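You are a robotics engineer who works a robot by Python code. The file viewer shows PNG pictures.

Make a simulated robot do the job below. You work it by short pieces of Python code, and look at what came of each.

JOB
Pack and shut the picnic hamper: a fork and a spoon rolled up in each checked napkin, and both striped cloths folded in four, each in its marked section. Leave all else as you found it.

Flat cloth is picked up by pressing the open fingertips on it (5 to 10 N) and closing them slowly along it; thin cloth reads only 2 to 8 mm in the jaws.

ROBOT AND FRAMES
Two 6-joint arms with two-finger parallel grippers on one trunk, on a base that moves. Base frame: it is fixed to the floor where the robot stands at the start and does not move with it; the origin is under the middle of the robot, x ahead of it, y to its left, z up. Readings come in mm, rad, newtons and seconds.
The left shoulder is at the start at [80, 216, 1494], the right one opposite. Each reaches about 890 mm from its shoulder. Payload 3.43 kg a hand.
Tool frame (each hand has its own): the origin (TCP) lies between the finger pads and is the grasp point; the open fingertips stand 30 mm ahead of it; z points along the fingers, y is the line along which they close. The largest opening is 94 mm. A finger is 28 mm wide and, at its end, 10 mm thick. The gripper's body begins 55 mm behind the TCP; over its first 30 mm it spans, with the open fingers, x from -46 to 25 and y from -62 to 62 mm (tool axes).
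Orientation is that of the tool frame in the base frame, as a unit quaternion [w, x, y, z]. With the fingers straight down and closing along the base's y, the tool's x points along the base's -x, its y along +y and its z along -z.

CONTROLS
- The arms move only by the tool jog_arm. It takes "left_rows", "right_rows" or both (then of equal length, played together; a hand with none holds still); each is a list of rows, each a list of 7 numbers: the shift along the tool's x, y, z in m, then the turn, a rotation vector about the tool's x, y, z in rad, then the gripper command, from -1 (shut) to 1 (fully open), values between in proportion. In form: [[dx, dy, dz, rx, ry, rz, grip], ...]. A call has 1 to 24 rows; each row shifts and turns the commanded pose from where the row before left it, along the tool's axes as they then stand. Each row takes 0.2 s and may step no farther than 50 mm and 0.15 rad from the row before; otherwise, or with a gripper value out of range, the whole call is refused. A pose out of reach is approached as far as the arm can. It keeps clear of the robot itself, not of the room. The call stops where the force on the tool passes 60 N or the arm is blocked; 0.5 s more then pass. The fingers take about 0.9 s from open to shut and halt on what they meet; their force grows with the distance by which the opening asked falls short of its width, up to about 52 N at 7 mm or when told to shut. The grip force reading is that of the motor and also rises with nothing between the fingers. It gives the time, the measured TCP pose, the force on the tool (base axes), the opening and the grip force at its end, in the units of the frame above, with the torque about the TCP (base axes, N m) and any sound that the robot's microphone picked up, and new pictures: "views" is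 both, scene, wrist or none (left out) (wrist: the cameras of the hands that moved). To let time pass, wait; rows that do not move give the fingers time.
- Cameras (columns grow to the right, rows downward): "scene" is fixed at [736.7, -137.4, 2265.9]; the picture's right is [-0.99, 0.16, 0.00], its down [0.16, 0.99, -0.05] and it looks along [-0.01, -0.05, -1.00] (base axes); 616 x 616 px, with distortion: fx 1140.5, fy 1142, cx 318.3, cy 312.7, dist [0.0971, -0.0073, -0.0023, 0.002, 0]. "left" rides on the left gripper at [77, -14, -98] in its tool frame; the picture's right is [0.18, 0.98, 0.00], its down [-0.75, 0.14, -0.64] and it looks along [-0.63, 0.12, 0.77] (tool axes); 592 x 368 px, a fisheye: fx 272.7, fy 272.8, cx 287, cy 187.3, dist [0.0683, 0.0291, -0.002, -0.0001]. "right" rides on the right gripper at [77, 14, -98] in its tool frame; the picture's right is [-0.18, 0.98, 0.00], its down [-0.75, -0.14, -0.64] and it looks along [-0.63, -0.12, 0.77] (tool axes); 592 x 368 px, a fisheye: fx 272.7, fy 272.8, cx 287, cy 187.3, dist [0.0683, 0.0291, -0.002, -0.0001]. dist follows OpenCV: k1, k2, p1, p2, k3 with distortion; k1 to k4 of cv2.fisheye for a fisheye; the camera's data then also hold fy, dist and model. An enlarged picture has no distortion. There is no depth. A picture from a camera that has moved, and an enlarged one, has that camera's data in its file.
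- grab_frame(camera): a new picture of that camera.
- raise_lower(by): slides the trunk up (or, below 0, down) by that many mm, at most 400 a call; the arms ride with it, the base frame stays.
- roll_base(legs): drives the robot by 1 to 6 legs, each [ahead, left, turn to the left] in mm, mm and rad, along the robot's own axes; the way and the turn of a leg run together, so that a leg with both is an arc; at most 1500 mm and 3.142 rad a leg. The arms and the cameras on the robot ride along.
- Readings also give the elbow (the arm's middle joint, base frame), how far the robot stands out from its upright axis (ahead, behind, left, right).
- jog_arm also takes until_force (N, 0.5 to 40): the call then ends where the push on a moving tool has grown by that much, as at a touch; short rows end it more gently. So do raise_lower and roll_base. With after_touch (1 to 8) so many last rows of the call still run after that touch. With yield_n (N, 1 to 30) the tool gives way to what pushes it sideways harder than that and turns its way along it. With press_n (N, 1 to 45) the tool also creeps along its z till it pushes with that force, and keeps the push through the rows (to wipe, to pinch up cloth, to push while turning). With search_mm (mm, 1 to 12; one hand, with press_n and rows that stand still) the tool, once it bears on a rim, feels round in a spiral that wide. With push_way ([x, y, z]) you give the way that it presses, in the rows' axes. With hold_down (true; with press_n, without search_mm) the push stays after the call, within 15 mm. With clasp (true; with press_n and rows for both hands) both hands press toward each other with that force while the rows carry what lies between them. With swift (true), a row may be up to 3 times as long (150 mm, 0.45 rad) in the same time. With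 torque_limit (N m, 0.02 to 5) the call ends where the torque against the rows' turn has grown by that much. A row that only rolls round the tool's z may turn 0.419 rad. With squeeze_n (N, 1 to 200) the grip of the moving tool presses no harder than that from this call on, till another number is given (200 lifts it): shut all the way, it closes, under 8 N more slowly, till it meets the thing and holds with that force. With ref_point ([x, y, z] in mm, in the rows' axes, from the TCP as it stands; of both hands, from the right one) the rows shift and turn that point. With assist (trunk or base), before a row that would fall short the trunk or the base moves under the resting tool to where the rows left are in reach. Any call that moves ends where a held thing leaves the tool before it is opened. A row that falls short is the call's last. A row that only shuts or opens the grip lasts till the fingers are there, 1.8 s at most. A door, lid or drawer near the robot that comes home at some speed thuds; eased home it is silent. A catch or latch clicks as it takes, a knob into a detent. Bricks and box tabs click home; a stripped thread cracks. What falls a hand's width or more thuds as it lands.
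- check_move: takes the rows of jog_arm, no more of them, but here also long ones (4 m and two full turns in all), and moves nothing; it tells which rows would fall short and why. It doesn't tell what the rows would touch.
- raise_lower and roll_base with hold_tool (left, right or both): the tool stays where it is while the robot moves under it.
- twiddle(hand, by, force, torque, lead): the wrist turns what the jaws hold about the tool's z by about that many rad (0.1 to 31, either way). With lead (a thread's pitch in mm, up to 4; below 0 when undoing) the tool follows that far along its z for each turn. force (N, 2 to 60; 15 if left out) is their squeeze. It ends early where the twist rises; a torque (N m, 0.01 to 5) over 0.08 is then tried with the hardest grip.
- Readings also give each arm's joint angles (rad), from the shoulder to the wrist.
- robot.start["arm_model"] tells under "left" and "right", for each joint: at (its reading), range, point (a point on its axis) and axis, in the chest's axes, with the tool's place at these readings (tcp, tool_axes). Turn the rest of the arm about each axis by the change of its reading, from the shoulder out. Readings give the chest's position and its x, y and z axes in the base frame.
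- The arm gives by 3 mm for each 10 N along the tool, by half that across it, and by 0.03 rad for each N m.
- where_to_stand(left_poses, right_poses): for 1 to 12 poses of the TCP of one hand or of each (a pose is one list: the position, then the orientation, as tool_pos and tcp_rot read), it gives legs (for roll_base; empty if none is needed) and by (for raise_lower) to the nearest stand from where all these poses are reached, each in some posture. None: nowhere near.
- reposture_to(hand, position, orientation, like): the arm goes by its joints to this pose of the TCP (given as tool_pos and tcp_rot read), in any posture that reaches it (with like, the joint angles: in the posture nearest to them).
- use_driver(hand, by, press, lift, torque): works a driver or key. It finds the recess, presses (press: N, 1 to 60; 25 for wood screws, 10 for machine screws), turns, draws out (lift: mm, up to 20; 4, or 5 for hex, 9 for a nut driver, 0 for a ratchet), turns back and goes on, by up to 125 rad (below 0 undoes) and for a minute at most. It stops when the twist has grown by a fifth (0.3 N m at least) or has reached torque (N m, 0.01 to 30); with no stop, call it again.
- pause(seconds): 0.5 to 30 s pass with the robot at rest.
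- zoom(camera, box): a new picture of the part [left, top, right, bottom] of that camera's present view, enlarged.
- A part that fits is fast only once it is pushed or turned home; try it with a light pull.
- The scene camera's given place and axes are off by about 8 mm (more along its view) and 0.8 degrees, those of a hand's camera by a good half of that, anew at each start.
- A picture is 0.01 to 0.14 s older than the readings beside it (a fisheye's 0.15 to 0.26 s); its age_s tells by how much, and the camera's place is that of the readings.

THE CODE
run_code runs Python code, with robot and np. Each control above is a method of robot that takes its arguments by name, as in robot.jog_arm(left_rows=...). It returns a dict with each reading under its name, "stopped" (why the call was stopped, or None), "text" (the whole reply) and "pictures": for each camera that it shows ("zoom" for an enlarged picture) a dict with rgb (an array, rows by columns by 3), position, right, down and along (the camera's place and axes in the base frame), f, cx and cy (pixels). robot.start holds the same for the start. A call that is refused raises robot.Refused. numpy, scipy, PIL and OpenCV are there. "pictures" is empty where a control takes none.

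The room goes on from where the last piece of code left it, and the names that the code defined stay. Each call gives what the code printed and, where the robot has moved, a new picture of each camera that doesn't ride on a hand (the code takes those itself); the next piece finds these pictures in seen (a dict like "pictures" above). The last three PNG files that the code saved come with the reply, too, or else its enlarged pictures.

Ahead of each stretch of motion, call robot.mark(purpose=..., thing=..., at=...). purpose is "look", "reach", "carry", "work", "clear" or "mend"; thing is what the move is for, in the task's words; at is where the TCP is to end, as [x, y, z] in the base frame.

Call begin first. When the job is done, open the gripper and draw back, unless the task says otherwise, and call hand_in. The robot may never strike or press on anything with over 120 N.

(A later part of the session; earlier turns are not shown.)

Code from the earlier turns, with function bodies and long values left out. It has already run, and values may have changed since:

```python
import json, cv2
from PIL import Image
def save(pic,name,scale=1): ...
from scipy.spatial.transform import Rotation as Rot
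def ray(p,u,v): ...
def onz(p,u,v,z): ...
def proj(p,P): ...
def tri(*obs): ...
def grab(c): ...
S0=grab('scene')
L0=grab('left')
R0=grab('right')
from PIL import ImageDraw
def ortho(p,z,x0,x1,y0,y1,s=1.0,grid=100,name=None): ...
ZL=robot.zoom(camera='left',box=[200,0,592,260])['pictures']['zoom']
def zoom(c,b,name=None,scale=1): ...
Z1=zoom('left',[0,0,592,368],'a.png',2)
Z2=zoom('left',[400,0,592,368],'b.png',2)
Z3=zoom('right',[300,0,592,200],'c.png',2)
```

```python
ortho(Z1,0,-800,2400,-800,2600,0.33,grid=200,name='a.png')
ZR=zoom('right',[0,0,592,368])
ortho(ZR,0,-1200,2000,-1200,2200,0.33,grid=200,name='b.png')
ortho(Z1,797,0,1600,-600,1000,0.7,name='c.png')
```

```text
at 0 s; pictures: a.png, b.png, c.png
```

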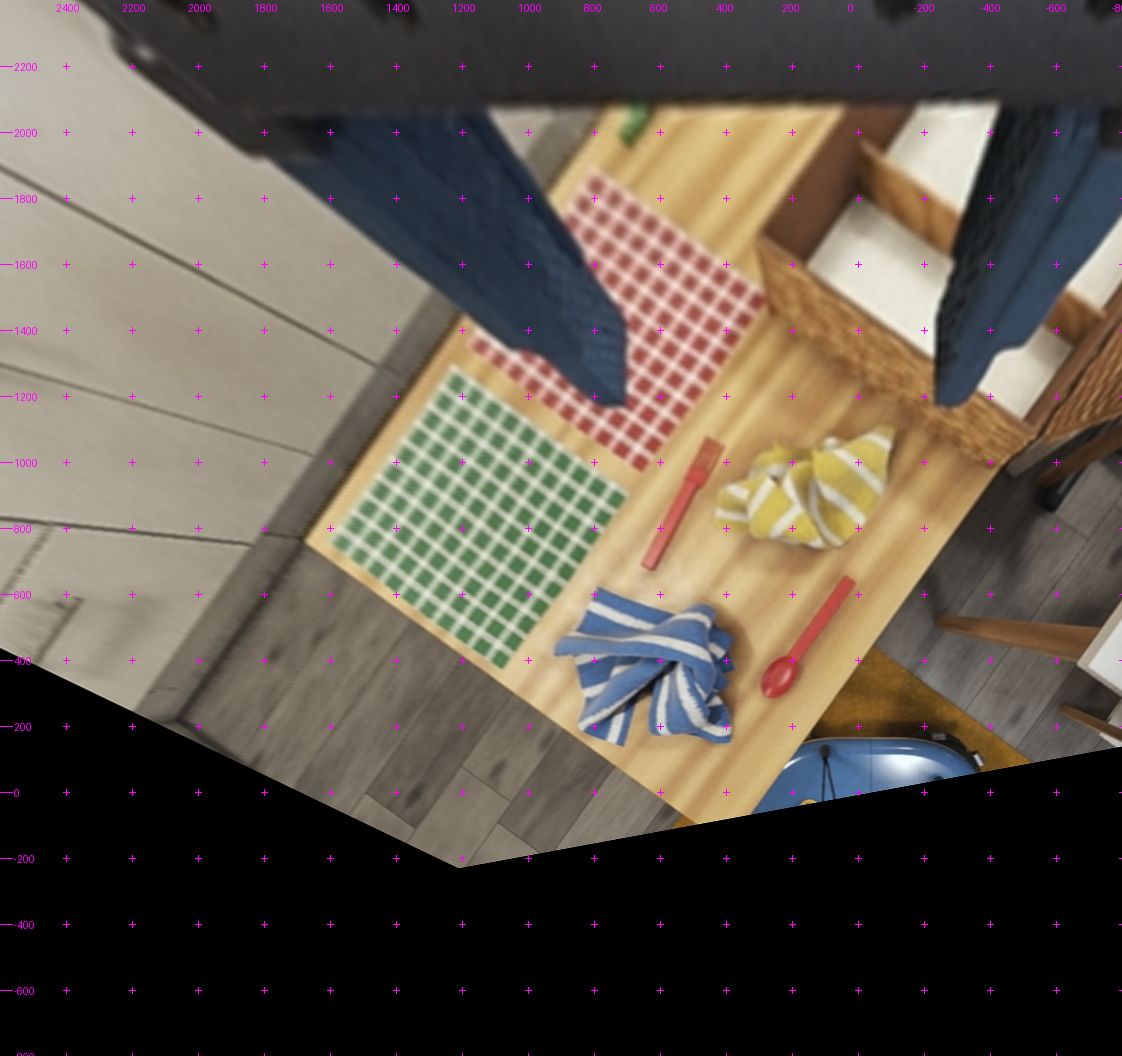

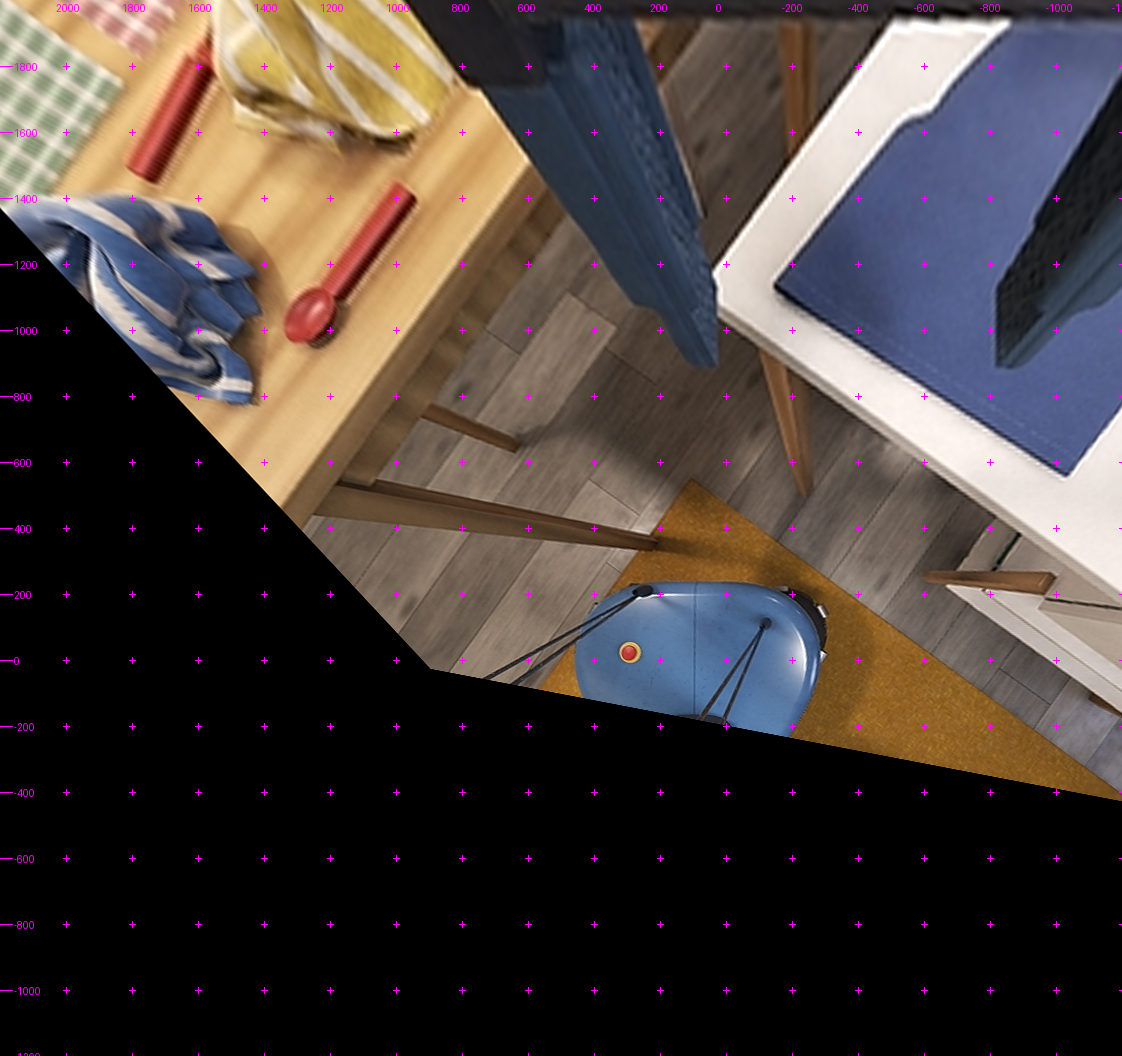

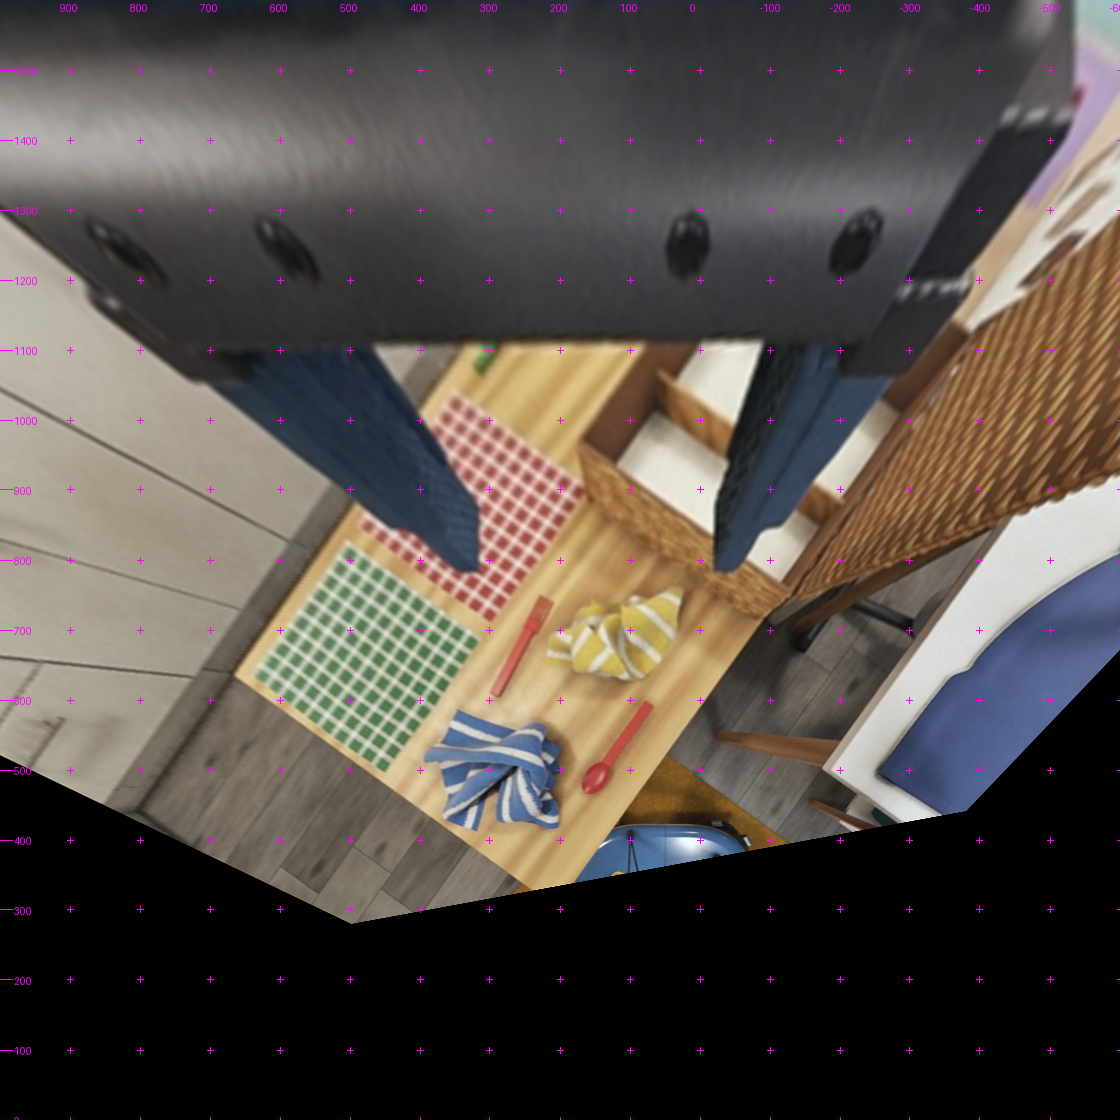

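```python
ZS=zoom('scene',[440,480,600,616],'a.png',2)
ZLs=zoom('left',[230,0,400,130],'b.png',2)
# table edges from the left zoom Z1 (pixels at 2x)
for z in (790,800,810):
    c=onz(Z1,927/2,501/2,z); e=onz(Z1,834/2,2/2,z); f=onz(Z1,648/2,648/2,z); b1=onz(Z1,748/2,2/2,z); b2=onz(Z1,452/2,458/2,z)
    print(z,c.round(),np.degrees(np.arctan2(*(c-e)[[1,0]])).round(1),np.degrees(np.arctan2(*(f-c)[[1,0]])).round(1),np.degrees(np.arctan2(*(b2-b1)[[1,0]])).round(1))
b1=onz(S0,348,419,797);b2=onz(S0,615,547,797);print(b1,b2,np.degrees(np.arctan2(*(b1-b2)[[1,0]])))
STATE=dict(robot.start)
def upd(r):
    for k,v in r.items():
        if k not in('pictures','text'): STATE[k]=v
    return r
def q2R(q): return Rot.from_quat([q[1],q[2],q[3],q[0]]).as_matrix()
def R2q(R):
    q=Rot.from_matrix(R).as_quat(); return [float(q[3]),float(q[0]),float(q[1]),float(q[2])]
def pose(h): return np.array(STATE[h+'_tool_pos'],float), q2R(STATE[h+'_tcp_rot'])
AM=robot.start['arm_model']
def fk_chest(h,q,pts=False):
    m=AM[h]; R=np.eye(3); t=np.zeros(3); P=[]
    for i in range(7):
        a=np.array(m['axis'][i]); p=np.array(m['point'][i]); P.append(R@p+t)
        if np.linalg.norm(a)<0.5: continue
        Ri=Rot.from_rotvec(a/np.linalg.norm(a)*(q[i]-m['at'][i])).as_matrix()
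        t=R@(p-Ri@p)+t; R=R@Ri
    out=(R@np.array(m['tcp'])+t, R@np.array(m['tool_axes']).T)
    return out+(np.array(P),) if pts else out
for h in('left','right'):
    p,R=fk_chest(h,STATE[h+'_joint angles']); print(p+np.array(STATE['chest position']),pose(h)[0])
```

```text
790 [643. 685. 790.] 54.3 -36.6 -35.2
800 [641. 672. 800.] 54.3 -36.6 -35.2
810 [639. 659. 810.] 54.3 -36.6 -35.2
[708.04669176 -75.71348317 797.        ] [401.12066562 134.9789251  797.        ] -34.46803665143918
[ 643.61504009  112.6380412  1142.45580122] [ 643.6  113.3 1146.4]
[ 355.35972199 -292.8250596   996.22200787] [ 355.2 -292.9 1000.9]
at 0 s; pictures: a.png, b.png
```

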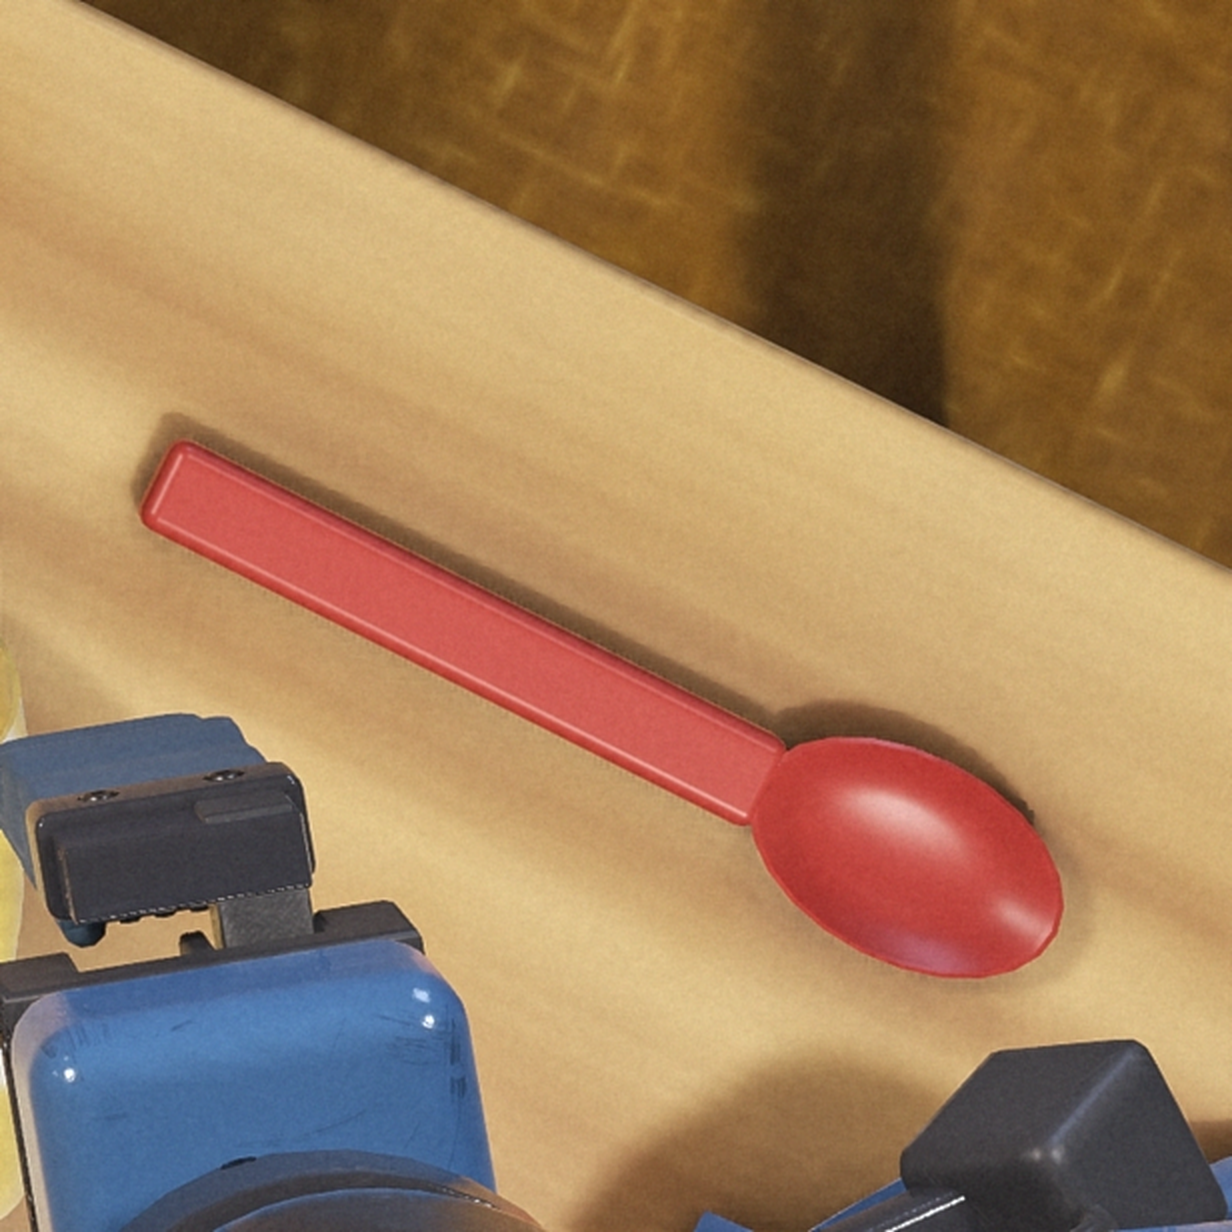

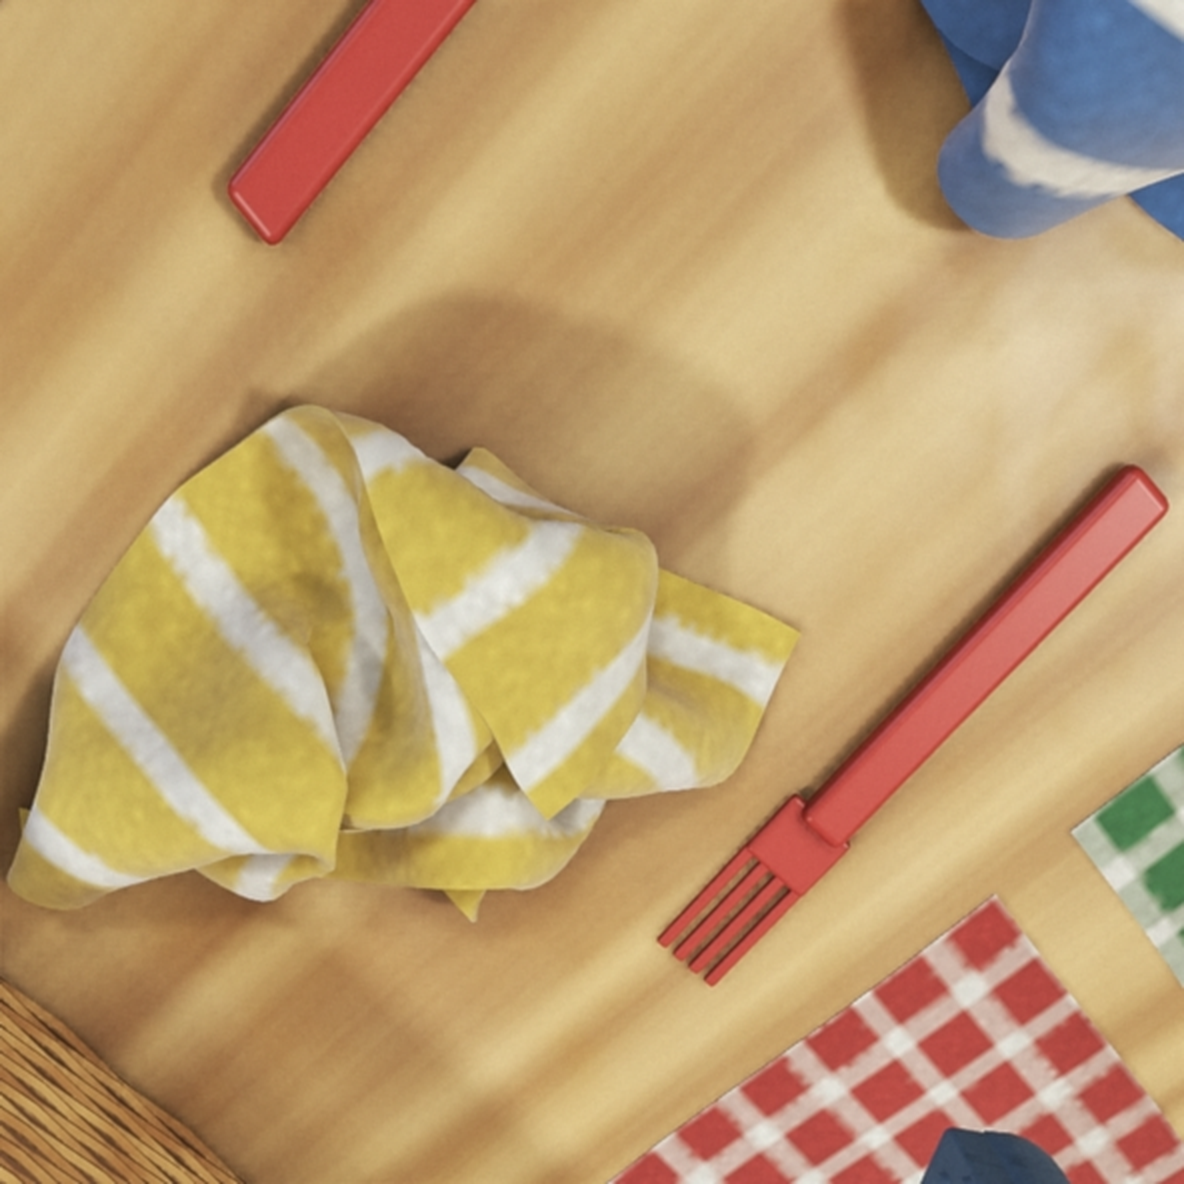

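```python
from scipy.spatial.transform import Slerp
TH=np.radians(-125.5); O=np.array([641.,668.,0.])
RW=Rot.from_euler('z',TH).as_matrix()      # work frame: X into the table, Y to the left, origin front right corner
def W2B(p): return np.asarray(p,float)@RW.T+O
def B2W(p): return (np.asarray(p,float)-O)@RW
RD=np.diag([-1.,1,-1])
def rot(ax,deg): return Rot.from_euler(ax,deg,degrees=True).as_matrix()
def RO(yaw=0,tx=0,ty=0):   # work-frame orientation: down, turned by yaw, then leaned about work X / Y
    return rot('y',ty)@rot('x',tx)@rot('z',yaw)@RD
def wpose(h):
    p,R=pose(h); return B2W(p),RW.T@R
GRIP={'left':1.,'right':1.}
def g_of(w): return float(np.clip(w/47.-1,-1,1))
def dense(p0,R0,g0,wps,blend):
    P=[p0]+[np.asarray(w[0],float) for w in wps]; Rs=[R0]; G=[g0]
    for w in wps:
        Rs.append(w[1] if len(w)>1 and w[1] is not None else Rs[-1]); G.append(w[2] if len(w)>2 and w[2] is not None else G[-1])
    n=len(P)-1; M=60; t=np.linspace(0,n,n*M+1)
    PP=np.stack([np.interp(t,range(n+1),[p[i] for p in P]) for i in range(3)],-1)
    for k in range(1,n):
        a=P[k]-P[k-1]; b=P[k+1]-P[k]; la=np.linalg.norm(a); lb=np.linalg.norm(b)
        r=min(blend,0.45*la,0.45*lb)
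        if r<1: continue
        i0=int(round((k-r/la)*M)); i1=int(round((k+r/lb)*M))
        if i1-i0<2: continue
        s=np.linspace(0,1,i1-i0+1)[:,None]
        PP[i0:i1+1]=(1-s)**2*PP[i0].copy()+2*s*(1-s)*P[k]+s*s*PP[i1].copy()
    RR=Slerp(range(n+1),Rot.from_matrix(Rs))(t)
    return t,PP,RR,np.interp(t,range(n+1),G)
def plan(W,step=42,astep=0.135,blend=40,minrows=1):
    D={h:dense(*wpose(h),GRIP[h],w,blend) for h,w in W.items()}
    same=len(set(len(w) for w in W.values()))==1
    C={h:np.maximum(np.linalg.norm(np.diff(d[1],axis=0),axis=1)/step,(d[2][:-1].inv()*d[2][1:]).magnitude()/astep)+1e-6 for h,d in D.items()}
    if same:
        c=np.max(list(C.values()),0); C={h:c for h in C}
    N=max(minrows,int(np.ceil(max(c.sum() for c in C.values())-0.02)),1)
    out={};PS={}
    for h,(t,PP,RR,G) in D.items():
        s=np.r_[0,np.cumsum(C[h])]; ts=np.interp(np.linspace(0,s[-1],N+1),s,t)
        p=np.stack([np.interp(ts,t,PP[:,i]) for i in range(3)],-1); R=Slerp(t,RR)(ts); g=np.interp(ts,t,G)
        rows=[]
        for k in range(N):
            rows.append([float(x) for x in np.r_[R[k].inv().apply(p[k+1]-p[k])/1000,(R[k].inv()*R[k+1]).as_rotvec(),g[k+1]]])
        out[h]=rows; PS[h]=(p,R)
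    return out,PS
def show(r=None):
    s='t=%.1f '%STATE['t']
    for h in('left','right'):
        p,R=wpose(h); s+='| %s W%s z%s w=%.1f gf=%.1f F=%s '%(h[0],p.round(1),R[:,2].round(2),STATE[h+'_gripper_width'],STATE[h+'_grasp_force'],(np.array(STATE[h+'_wrist_force'])@RW).round(1))
    print(s)
    if r is not None:
        if r.get('stopped'): print('  STOPPED:',r['stopped'])
        known=set(robot.start.keys())|{'pictures','text'}
        ex={k:v for k,v in r.items() if k not in known}
        if ex: print('  ',ex)
def jog(rows,quiet=False,**kw):
    N=len(next(iter(rows.values()))); nc=int(np.ceil(N/24)); per=int(np.ceil(N/nc))
    for i in range(0,N,per):
        r=upd(robot.jog_arm(**{h+'_rows':v[i:i+per] for h,v in rows.items()},**kw))
        for h,v in rows.items(): GRIP[h]=v[i:i+per][-1][6]
        if r.get('stopped'): break
    if not quiet or r.get('stopped'): show(r)
    return r
def go(left=None,right=None,step=42,astep=0.135,blend=40,minrows=1,check=False,quiet=False,**kw):
    W={h:w for h,w in(('left',left),('right',right)) if w}
    rows,PS=plan(W,step,astep,blend,minrows)
    if check:
        N=len(next(iter(rows.values())))
        if N>24: rows,PS=plan(W,step*N/23.,astep*N/23.,blend)
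        r=robot.check_move(**{h+'_rows':v for h,v in rows.items()}); print(N,r['text'][:600]); return r
    return jog(rows,quiet,**kw)
def mark(purpose,thing,pw): robot.mark(purpose=purpose,thing=thing,at=[round(float(x),1) for x in W2B(pw)])
ZT=797.
e0=onz(ZS,82,243,ZT+10); e1=onz(ZS,383,392,ZT+10); print(B2W(e0),B2W(e1),wpose('left'))
d=(B2W(e1)-B2W(e0)); d/=np.linalg.norm(d); gp=B2W(e0)+d*72; print(gp,d)
# tool y along work X -> yaw +90
Rsp=RO(90+np.degrees(np.arctan2(d[0],-d[1])))
tgt=[gp[0],gp[1],ZT+30+90]
go(left=[(tgt,Rsp,g_of(45))],check=True)
mark('reach','red spoon',[gp[0],gp[1],ZT+32])
go(left=[(tgt,Rsp,g_of(45))])
L1=grab('left'); save(L1,'a.png',2); ZL1=zoom('left',[180,60,420,260],'b.png',2)
```

```text
[504.84597365 297.46249166 807.        ] [505.31201242 188.51145005 807.        ] (array([ 450.08005035,  324.23262988, 1146.4       ]), array([[ 5.79074035e-01, -8.15274826e-01,  4.69613353e-04],
       [-8.15272503e-01, -5.79070779e-01,  2.78916176e-03],
       [-2.00199399e-03, -1.99799401e-03, -9.99996000e-01]]))
[505.15395129 225.46315035 807.        ] [ 0.00427747 -0.99999085  0.        ]
7 every row is in reach
t=2.6 | l W[504.7 225.5 916.6] z[-0.  0. -1.] w=45.1 gf=0.1 F=[0.3 0.5 0.4] | r W[ 948.1  325.5 1000.9] z[ 0. -0. -1.] w=94.1 gf=0.0 F=[-0.1 -0.1 -0.1] 
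   {"left joints allow a turn about the tool's z of": [2.443, -3.316]}
at 3 s; pictures: scene, a.png, b.png
```

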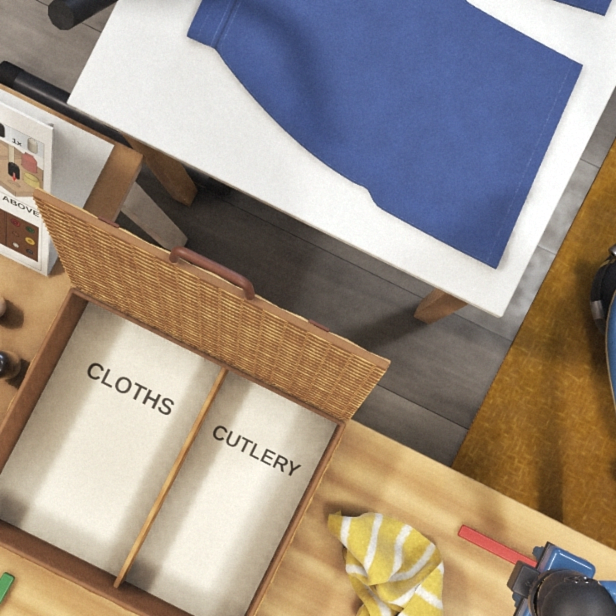

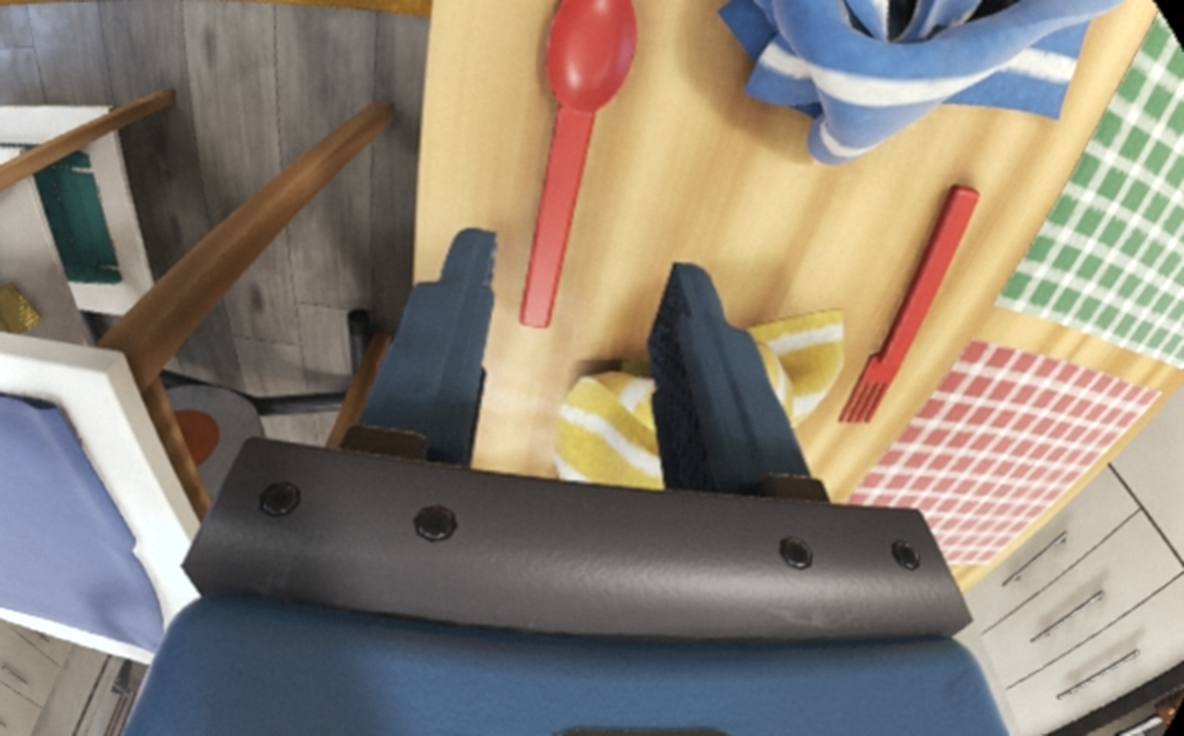

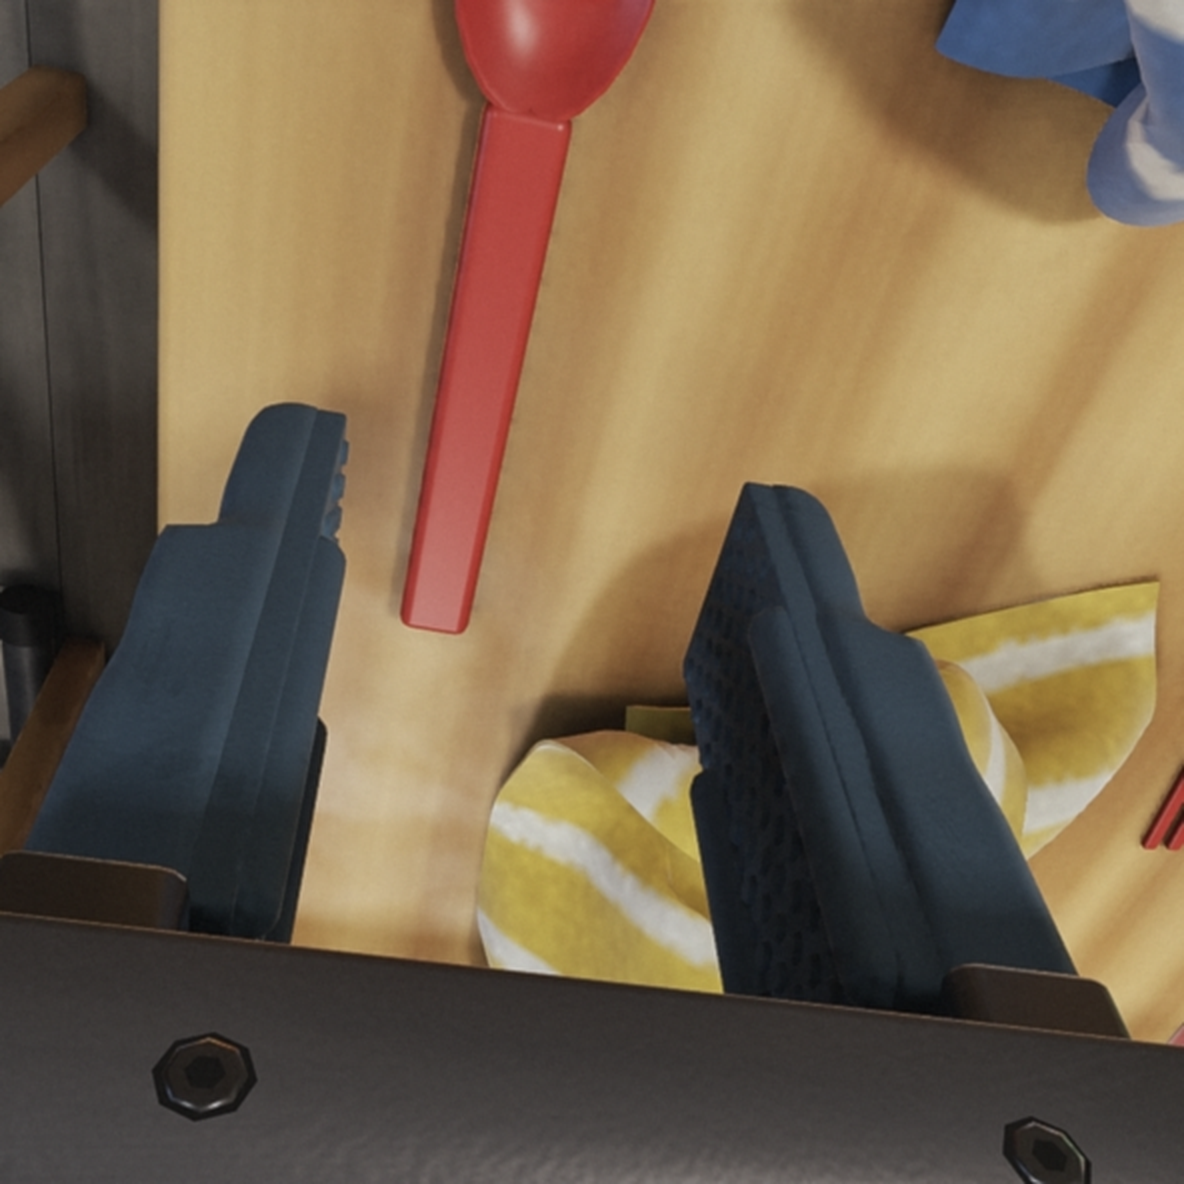

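```python
def T(*o):
    X,e=tri(*o); return B2W(X).round(1),e
print('handle end corner',T((ZL1,404/2,622/2),(ZLs,232/2,190/2)),T((ZL1,464/2,630/2),(ZLs,274/2,240/2)))
print('yellow corner',T((ZL1,1159/2,582/2),(ZLs,800/2,632/2)))
print('red napkin',T((L1,975/2,340/2),(ZLs,997/2,895/2)))
print('green napkin',T((L1,996/2,304/2),(ZLs,1071/2,831/2)))
print('fork end',T((L1,964/2,187/2),(ZLs,1150/2,487/2)))
for z in (800,810):
    print(z,B2W(onz(ZL1,435/2,626/2,z)),B2W(onz(ZL1,526/2,116/2,z)))
```

```text
handle end corner (array([516. , 309.3, 784.5]), [0.6, 0.6]) (array([502.6, 309. , 784.4]), [1.2, 1.2])
yellow corner (array([347.2, 269.4, 779. ]), [1.3, 1.3])
red napkin (array([247.1, 268.6, 779.5]), [1.7, 1.7])
green napkin (array([247.8, 243.1, 777.6]), [2.0, 2.0])
fork end (array([314. , 186.1, 777.9]), [0.8, 0.8])
800 [508.96915699 298.08404643 800.        ] [509.10911076 195.90961557 800.        ]
810 [509.45092645 291.08332056 810.        ] [509.58432808 193.69233683 810.        ]
at 3 s; pictures: none, as the robot has not moved
```

```python
ZT=778.
gp=np.array([507.5,236.])
mark('reach','red spoon',[*gp,ZT+31])
go(left=[([*gp,ZT+30+18],Rsp,g_of(40))],step=35)
r=go(left=[([*gp,ZT+30-12],Rsp)],step=3,until_force=6)
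print(r['text'][:900])
```

```text
t=3.8 | l W[507.7 236.  826.1] z[ 0. -0. -1.] w=39.9 gf=0.1 F=[-0.3 -0.7  0.8] | r W[ 948.2  325.4 1000.9] z[ 0. -0. -1.] w=94.1 gf=0.0 F=[ 0.  -0.4  0.1] 
   {"left joints allow a turn about the tool's z of": [2.618, -3.316]}
t=6.0 | l W[507.3 236.3 810. ] z[ 0. -0. -1.] w=39.9 gf=0.2 F=[ 0.  -0.2 -0.5] | r W[ 947.9  326.  1000.7] z[ 0. -0. -1.] w=94.1 gf=0.0 F=[ 0.1 -1.9 -0.5] 
  STOPPED: stopped in row 9 (left hand): the force on the tool changed by as much as was asked; the commanded pose now lies on the row's line, as far along as the tool got
   {"left joints allow a turn about the tool's z of": [2.618, -3.316], 'stopped in row 9 (left hand)': "the force on the tool changed by as much as was asked; the commanded pose now lies on the row's line, as far along as the tool got"}
t: 6.0
left_tool_pos: [538.8, 117.8, 810.0]
left_tcp_rot: [-0.002, 0.305, 0.952, 0.0]
left_wrist_force: [-0.2, 0.1, -0.5]
left_torque: [0.13, 0.04, 0.06]
left_gripper_width: 39.9
left_grasp_force: 0.2
left_joint angles: [-0.211, 0.504, 0.0, 0.567, -0.002, -1.075, -0.407]
left_elbow: [283.0, 172.0, 1195.0]
right_tool_pos: [355.9, -293.0, 1000.7]
right_tcp_rot: [-0.001, 0.001, 1.0, 0.0]
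right_wrist_force: [-1.6, 1.0, -0.5]
right_torque: [-0.12, -0.31, 0.0]
right_gripper_width: 94.1
right_grasp_force: 0.0
right_joint angles: [0.272, -0.173, 0.0, 2.082, -0.002, -1.909, -0.271]
right_elbow: [55.0, -209.0, 1131.0]
left joints allow a turn about the tool's z of: [2.618, -3.316]
trunk travel left (down, up): [-826.0, 14.0]
robot x, y, heading: [-1.0, -1.9, -0.003]
stands out: [590.0, 380.0, 370.0, 360.0]
chest position: [1.0, -0.1, 1498.8]
chest axes: [[1.0, 0.0, -0.0006], [0.0, 1.0, 0.0001], [0
at 6 s; pictures: scene
```

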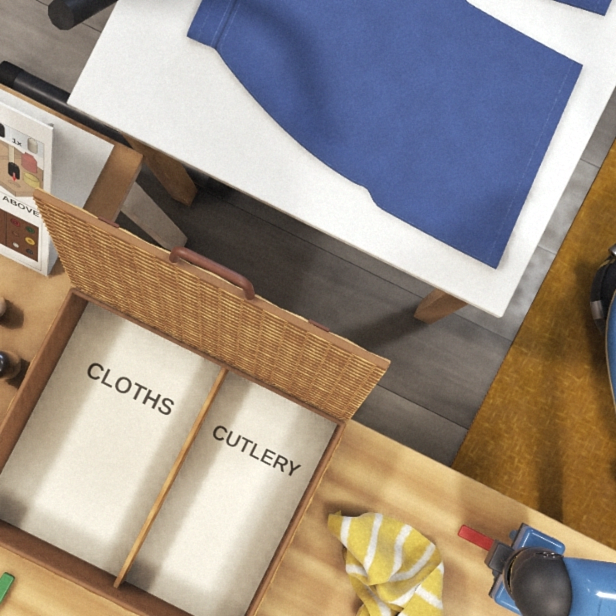

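```python
def show(r=None):
    s='t=%.1f '%STATE['t']
    for h in('left','right'):
        p,R=wpose(h); s+='| %s W%s z%s w=%.1f gf=%.1f F=%s '%(h[0],p.round(1),R[:,2].round(2),STATE[h+'_gripper_width'],STATE[h+'_grasp_force'],(np.array(STATE[h+'_wrist_force'])@RW).round(1))
    print(s)
    if r is not None:
        if r.get('stopped'): print('  STOPPED:',r['stopped'][:200])
        known=set(robot.start.keys())|{'pictures','text'}
        ex={k:v for k,v in r.items() if k not in known and 'joints allow' not in k and not k.startswith('stopped in')}
        if ex: print('  ',ex)
def grip(n=1,quiet=False,squeeze=None,**hw):
    kw={} if squeeze is None else {'squeeze_n':squeeze}
    return jog({h:[[0,0,0,0,0,0,g_of(w)]]*n for h,w in hw.items()},quiet,**kw)
ZT=779.5
La=grab('left'); save(La,'a.png',2)
mark('reach','red spoon',[*gp,ZT+31])
grip(left=0,squeeze=20)
mark('carry','red spoon',[*gp,1080])
go(left=[([gp[0]-15,gp[1]+0,900],Rsp),([gp[0]-40,gp[1]+20,1080],Rsp)])
Lb=grab('left'); save(Lb,'b.png',2)
```

```text
t=8.5 | l W[507.6 235.7 810. ] z[ 0. -0. -1.] w=15.0 gf=16.7 F=[ 0.2 -0.1  2.1] | r W[ 948.2  325.4 1001. ] z[ 0.  0. -1.] w=94.1 gf=0.0 F=[-0.5 -1.4 -0.9] 
   {'left_mean force': [-0.95, 0.21, 0.01], 'right_mean force': [-0.96, 1.2, -0.89]}
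t=10.5 | l W[ 468.2  256.  1078.1] z[ 0. -0. -1.] w=15.0 gf=16.7 F=[ 1.6 -0.2 -0.5] | r W[ 948.2  325.4 1001. ] z[ 0. -0. -1.] w=94.1 gf=0.1 F=[-0.5 -0.6 -1.2]
at 11 s; pictures: scene, a.png, b.png
```

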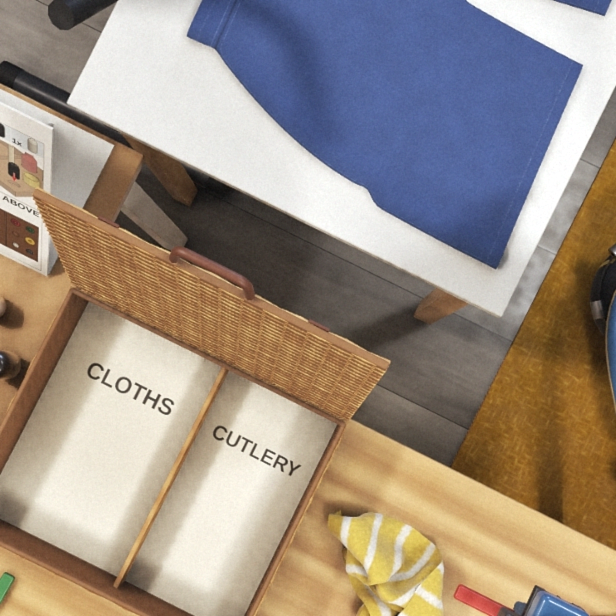

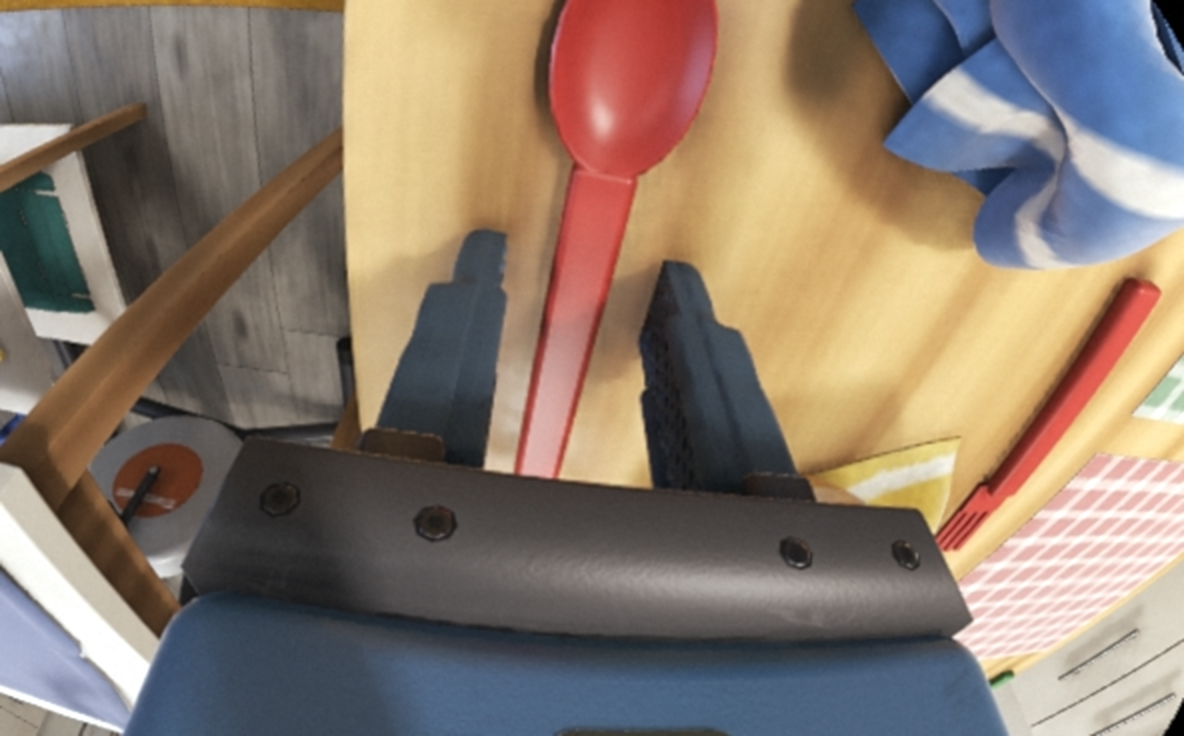

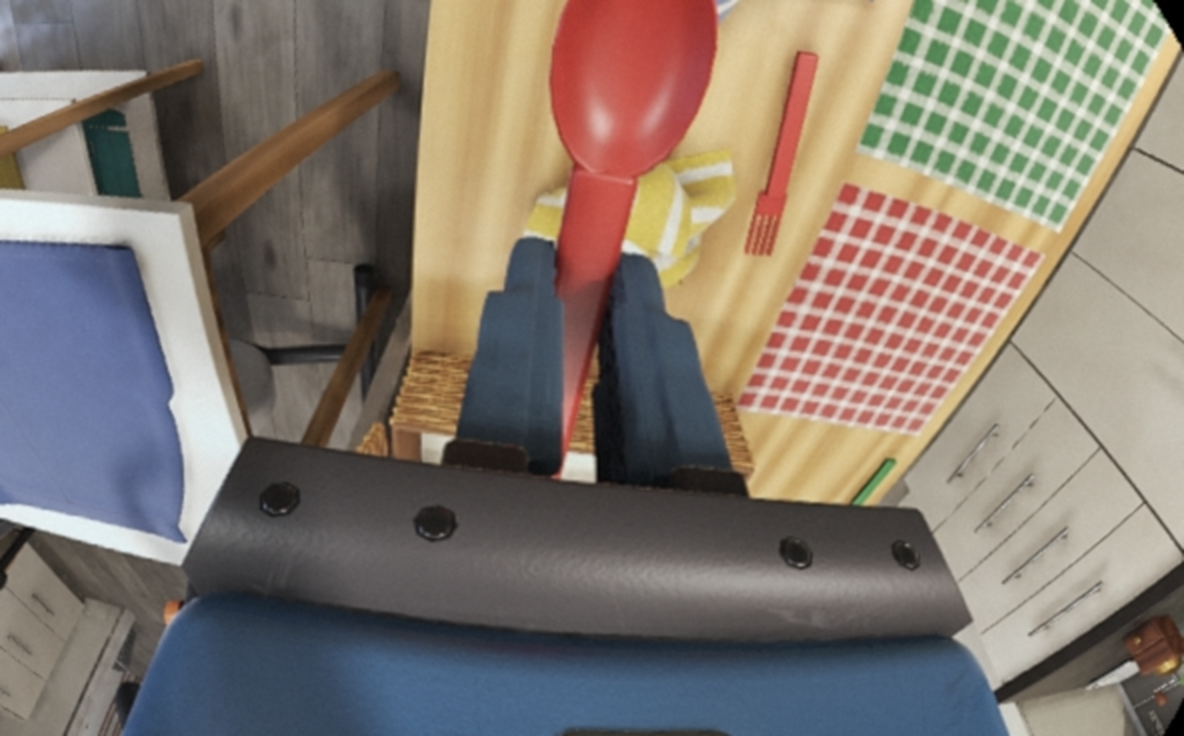

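```python
def wortho(p,z,X0,X1,Y0,Y1,s=1.0,grid=50,name=None,marks=()):
    xs=np.arange(X1,X0,-1/s); ys=np.arange(Y1,Y0,-1/s)
    X,Y=np.meshgrid(xs,ys,indexing='ij')
    P=W2B(np.stack([X,Y,np.full_like(X,z)],-1))
    uv=proj(p,P).astype(np.float32)
    if p.get('model')!='fisheye':
        uv[((P-np.array(p['position']))@np.array(p['along']))<=1]=-100
    I=Image.fromarray(cv2.remap(p['rgb'],uv[...,0],uv[...,1],cv2.INTER_CUBIC))
    d=ImageDraw.Draw(I)
    if grid:
        for x in np.arange(np.ceil(X0/grid)*grid,X1,grid):
            r=(X1-x)*s; d.text((2,r-5),str(int(x)),fill=(255,0,255))
            for y in np.arange(np.ceil(Y0/grid)*grid,Y1,grid):
                c=(Y1-y)*s; d.line([(c-3,r),(c+3,r)],fill=(255,0,255)); d.line([(c,r-3),(c,r+3)],fill=(255,0,255))
        for y in np.arange(np.ceil(Y0/grid)*grid,Y1,grid):
            c=(Y1-y)*s; d.text((c-10,2),str(int(y)),fill=(255,0,255))
    for m in marks:
        r=(X1-m[0])*s;c=(Y1-m[1])*s; d.ellipse([c-4,r-4,c+4,r+4],outline=(0,255,255))
    if name: I.save(name)
    return I
Zb=zoom('left',[0,0,592,368],'c.png',2)
wortho(Z1,ZT,-100,700,-100,900,1.1,name='a.png')
wortho(Zb,0,-1200,800,-1400,1000,0.45,grid=200,name='b.png')
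print(B2W([0,0,0]))
```

```text
[ 916.05976087 -133.93847285    0.        ]
at 11 s; pictures: c.png, a.png, b.png
```

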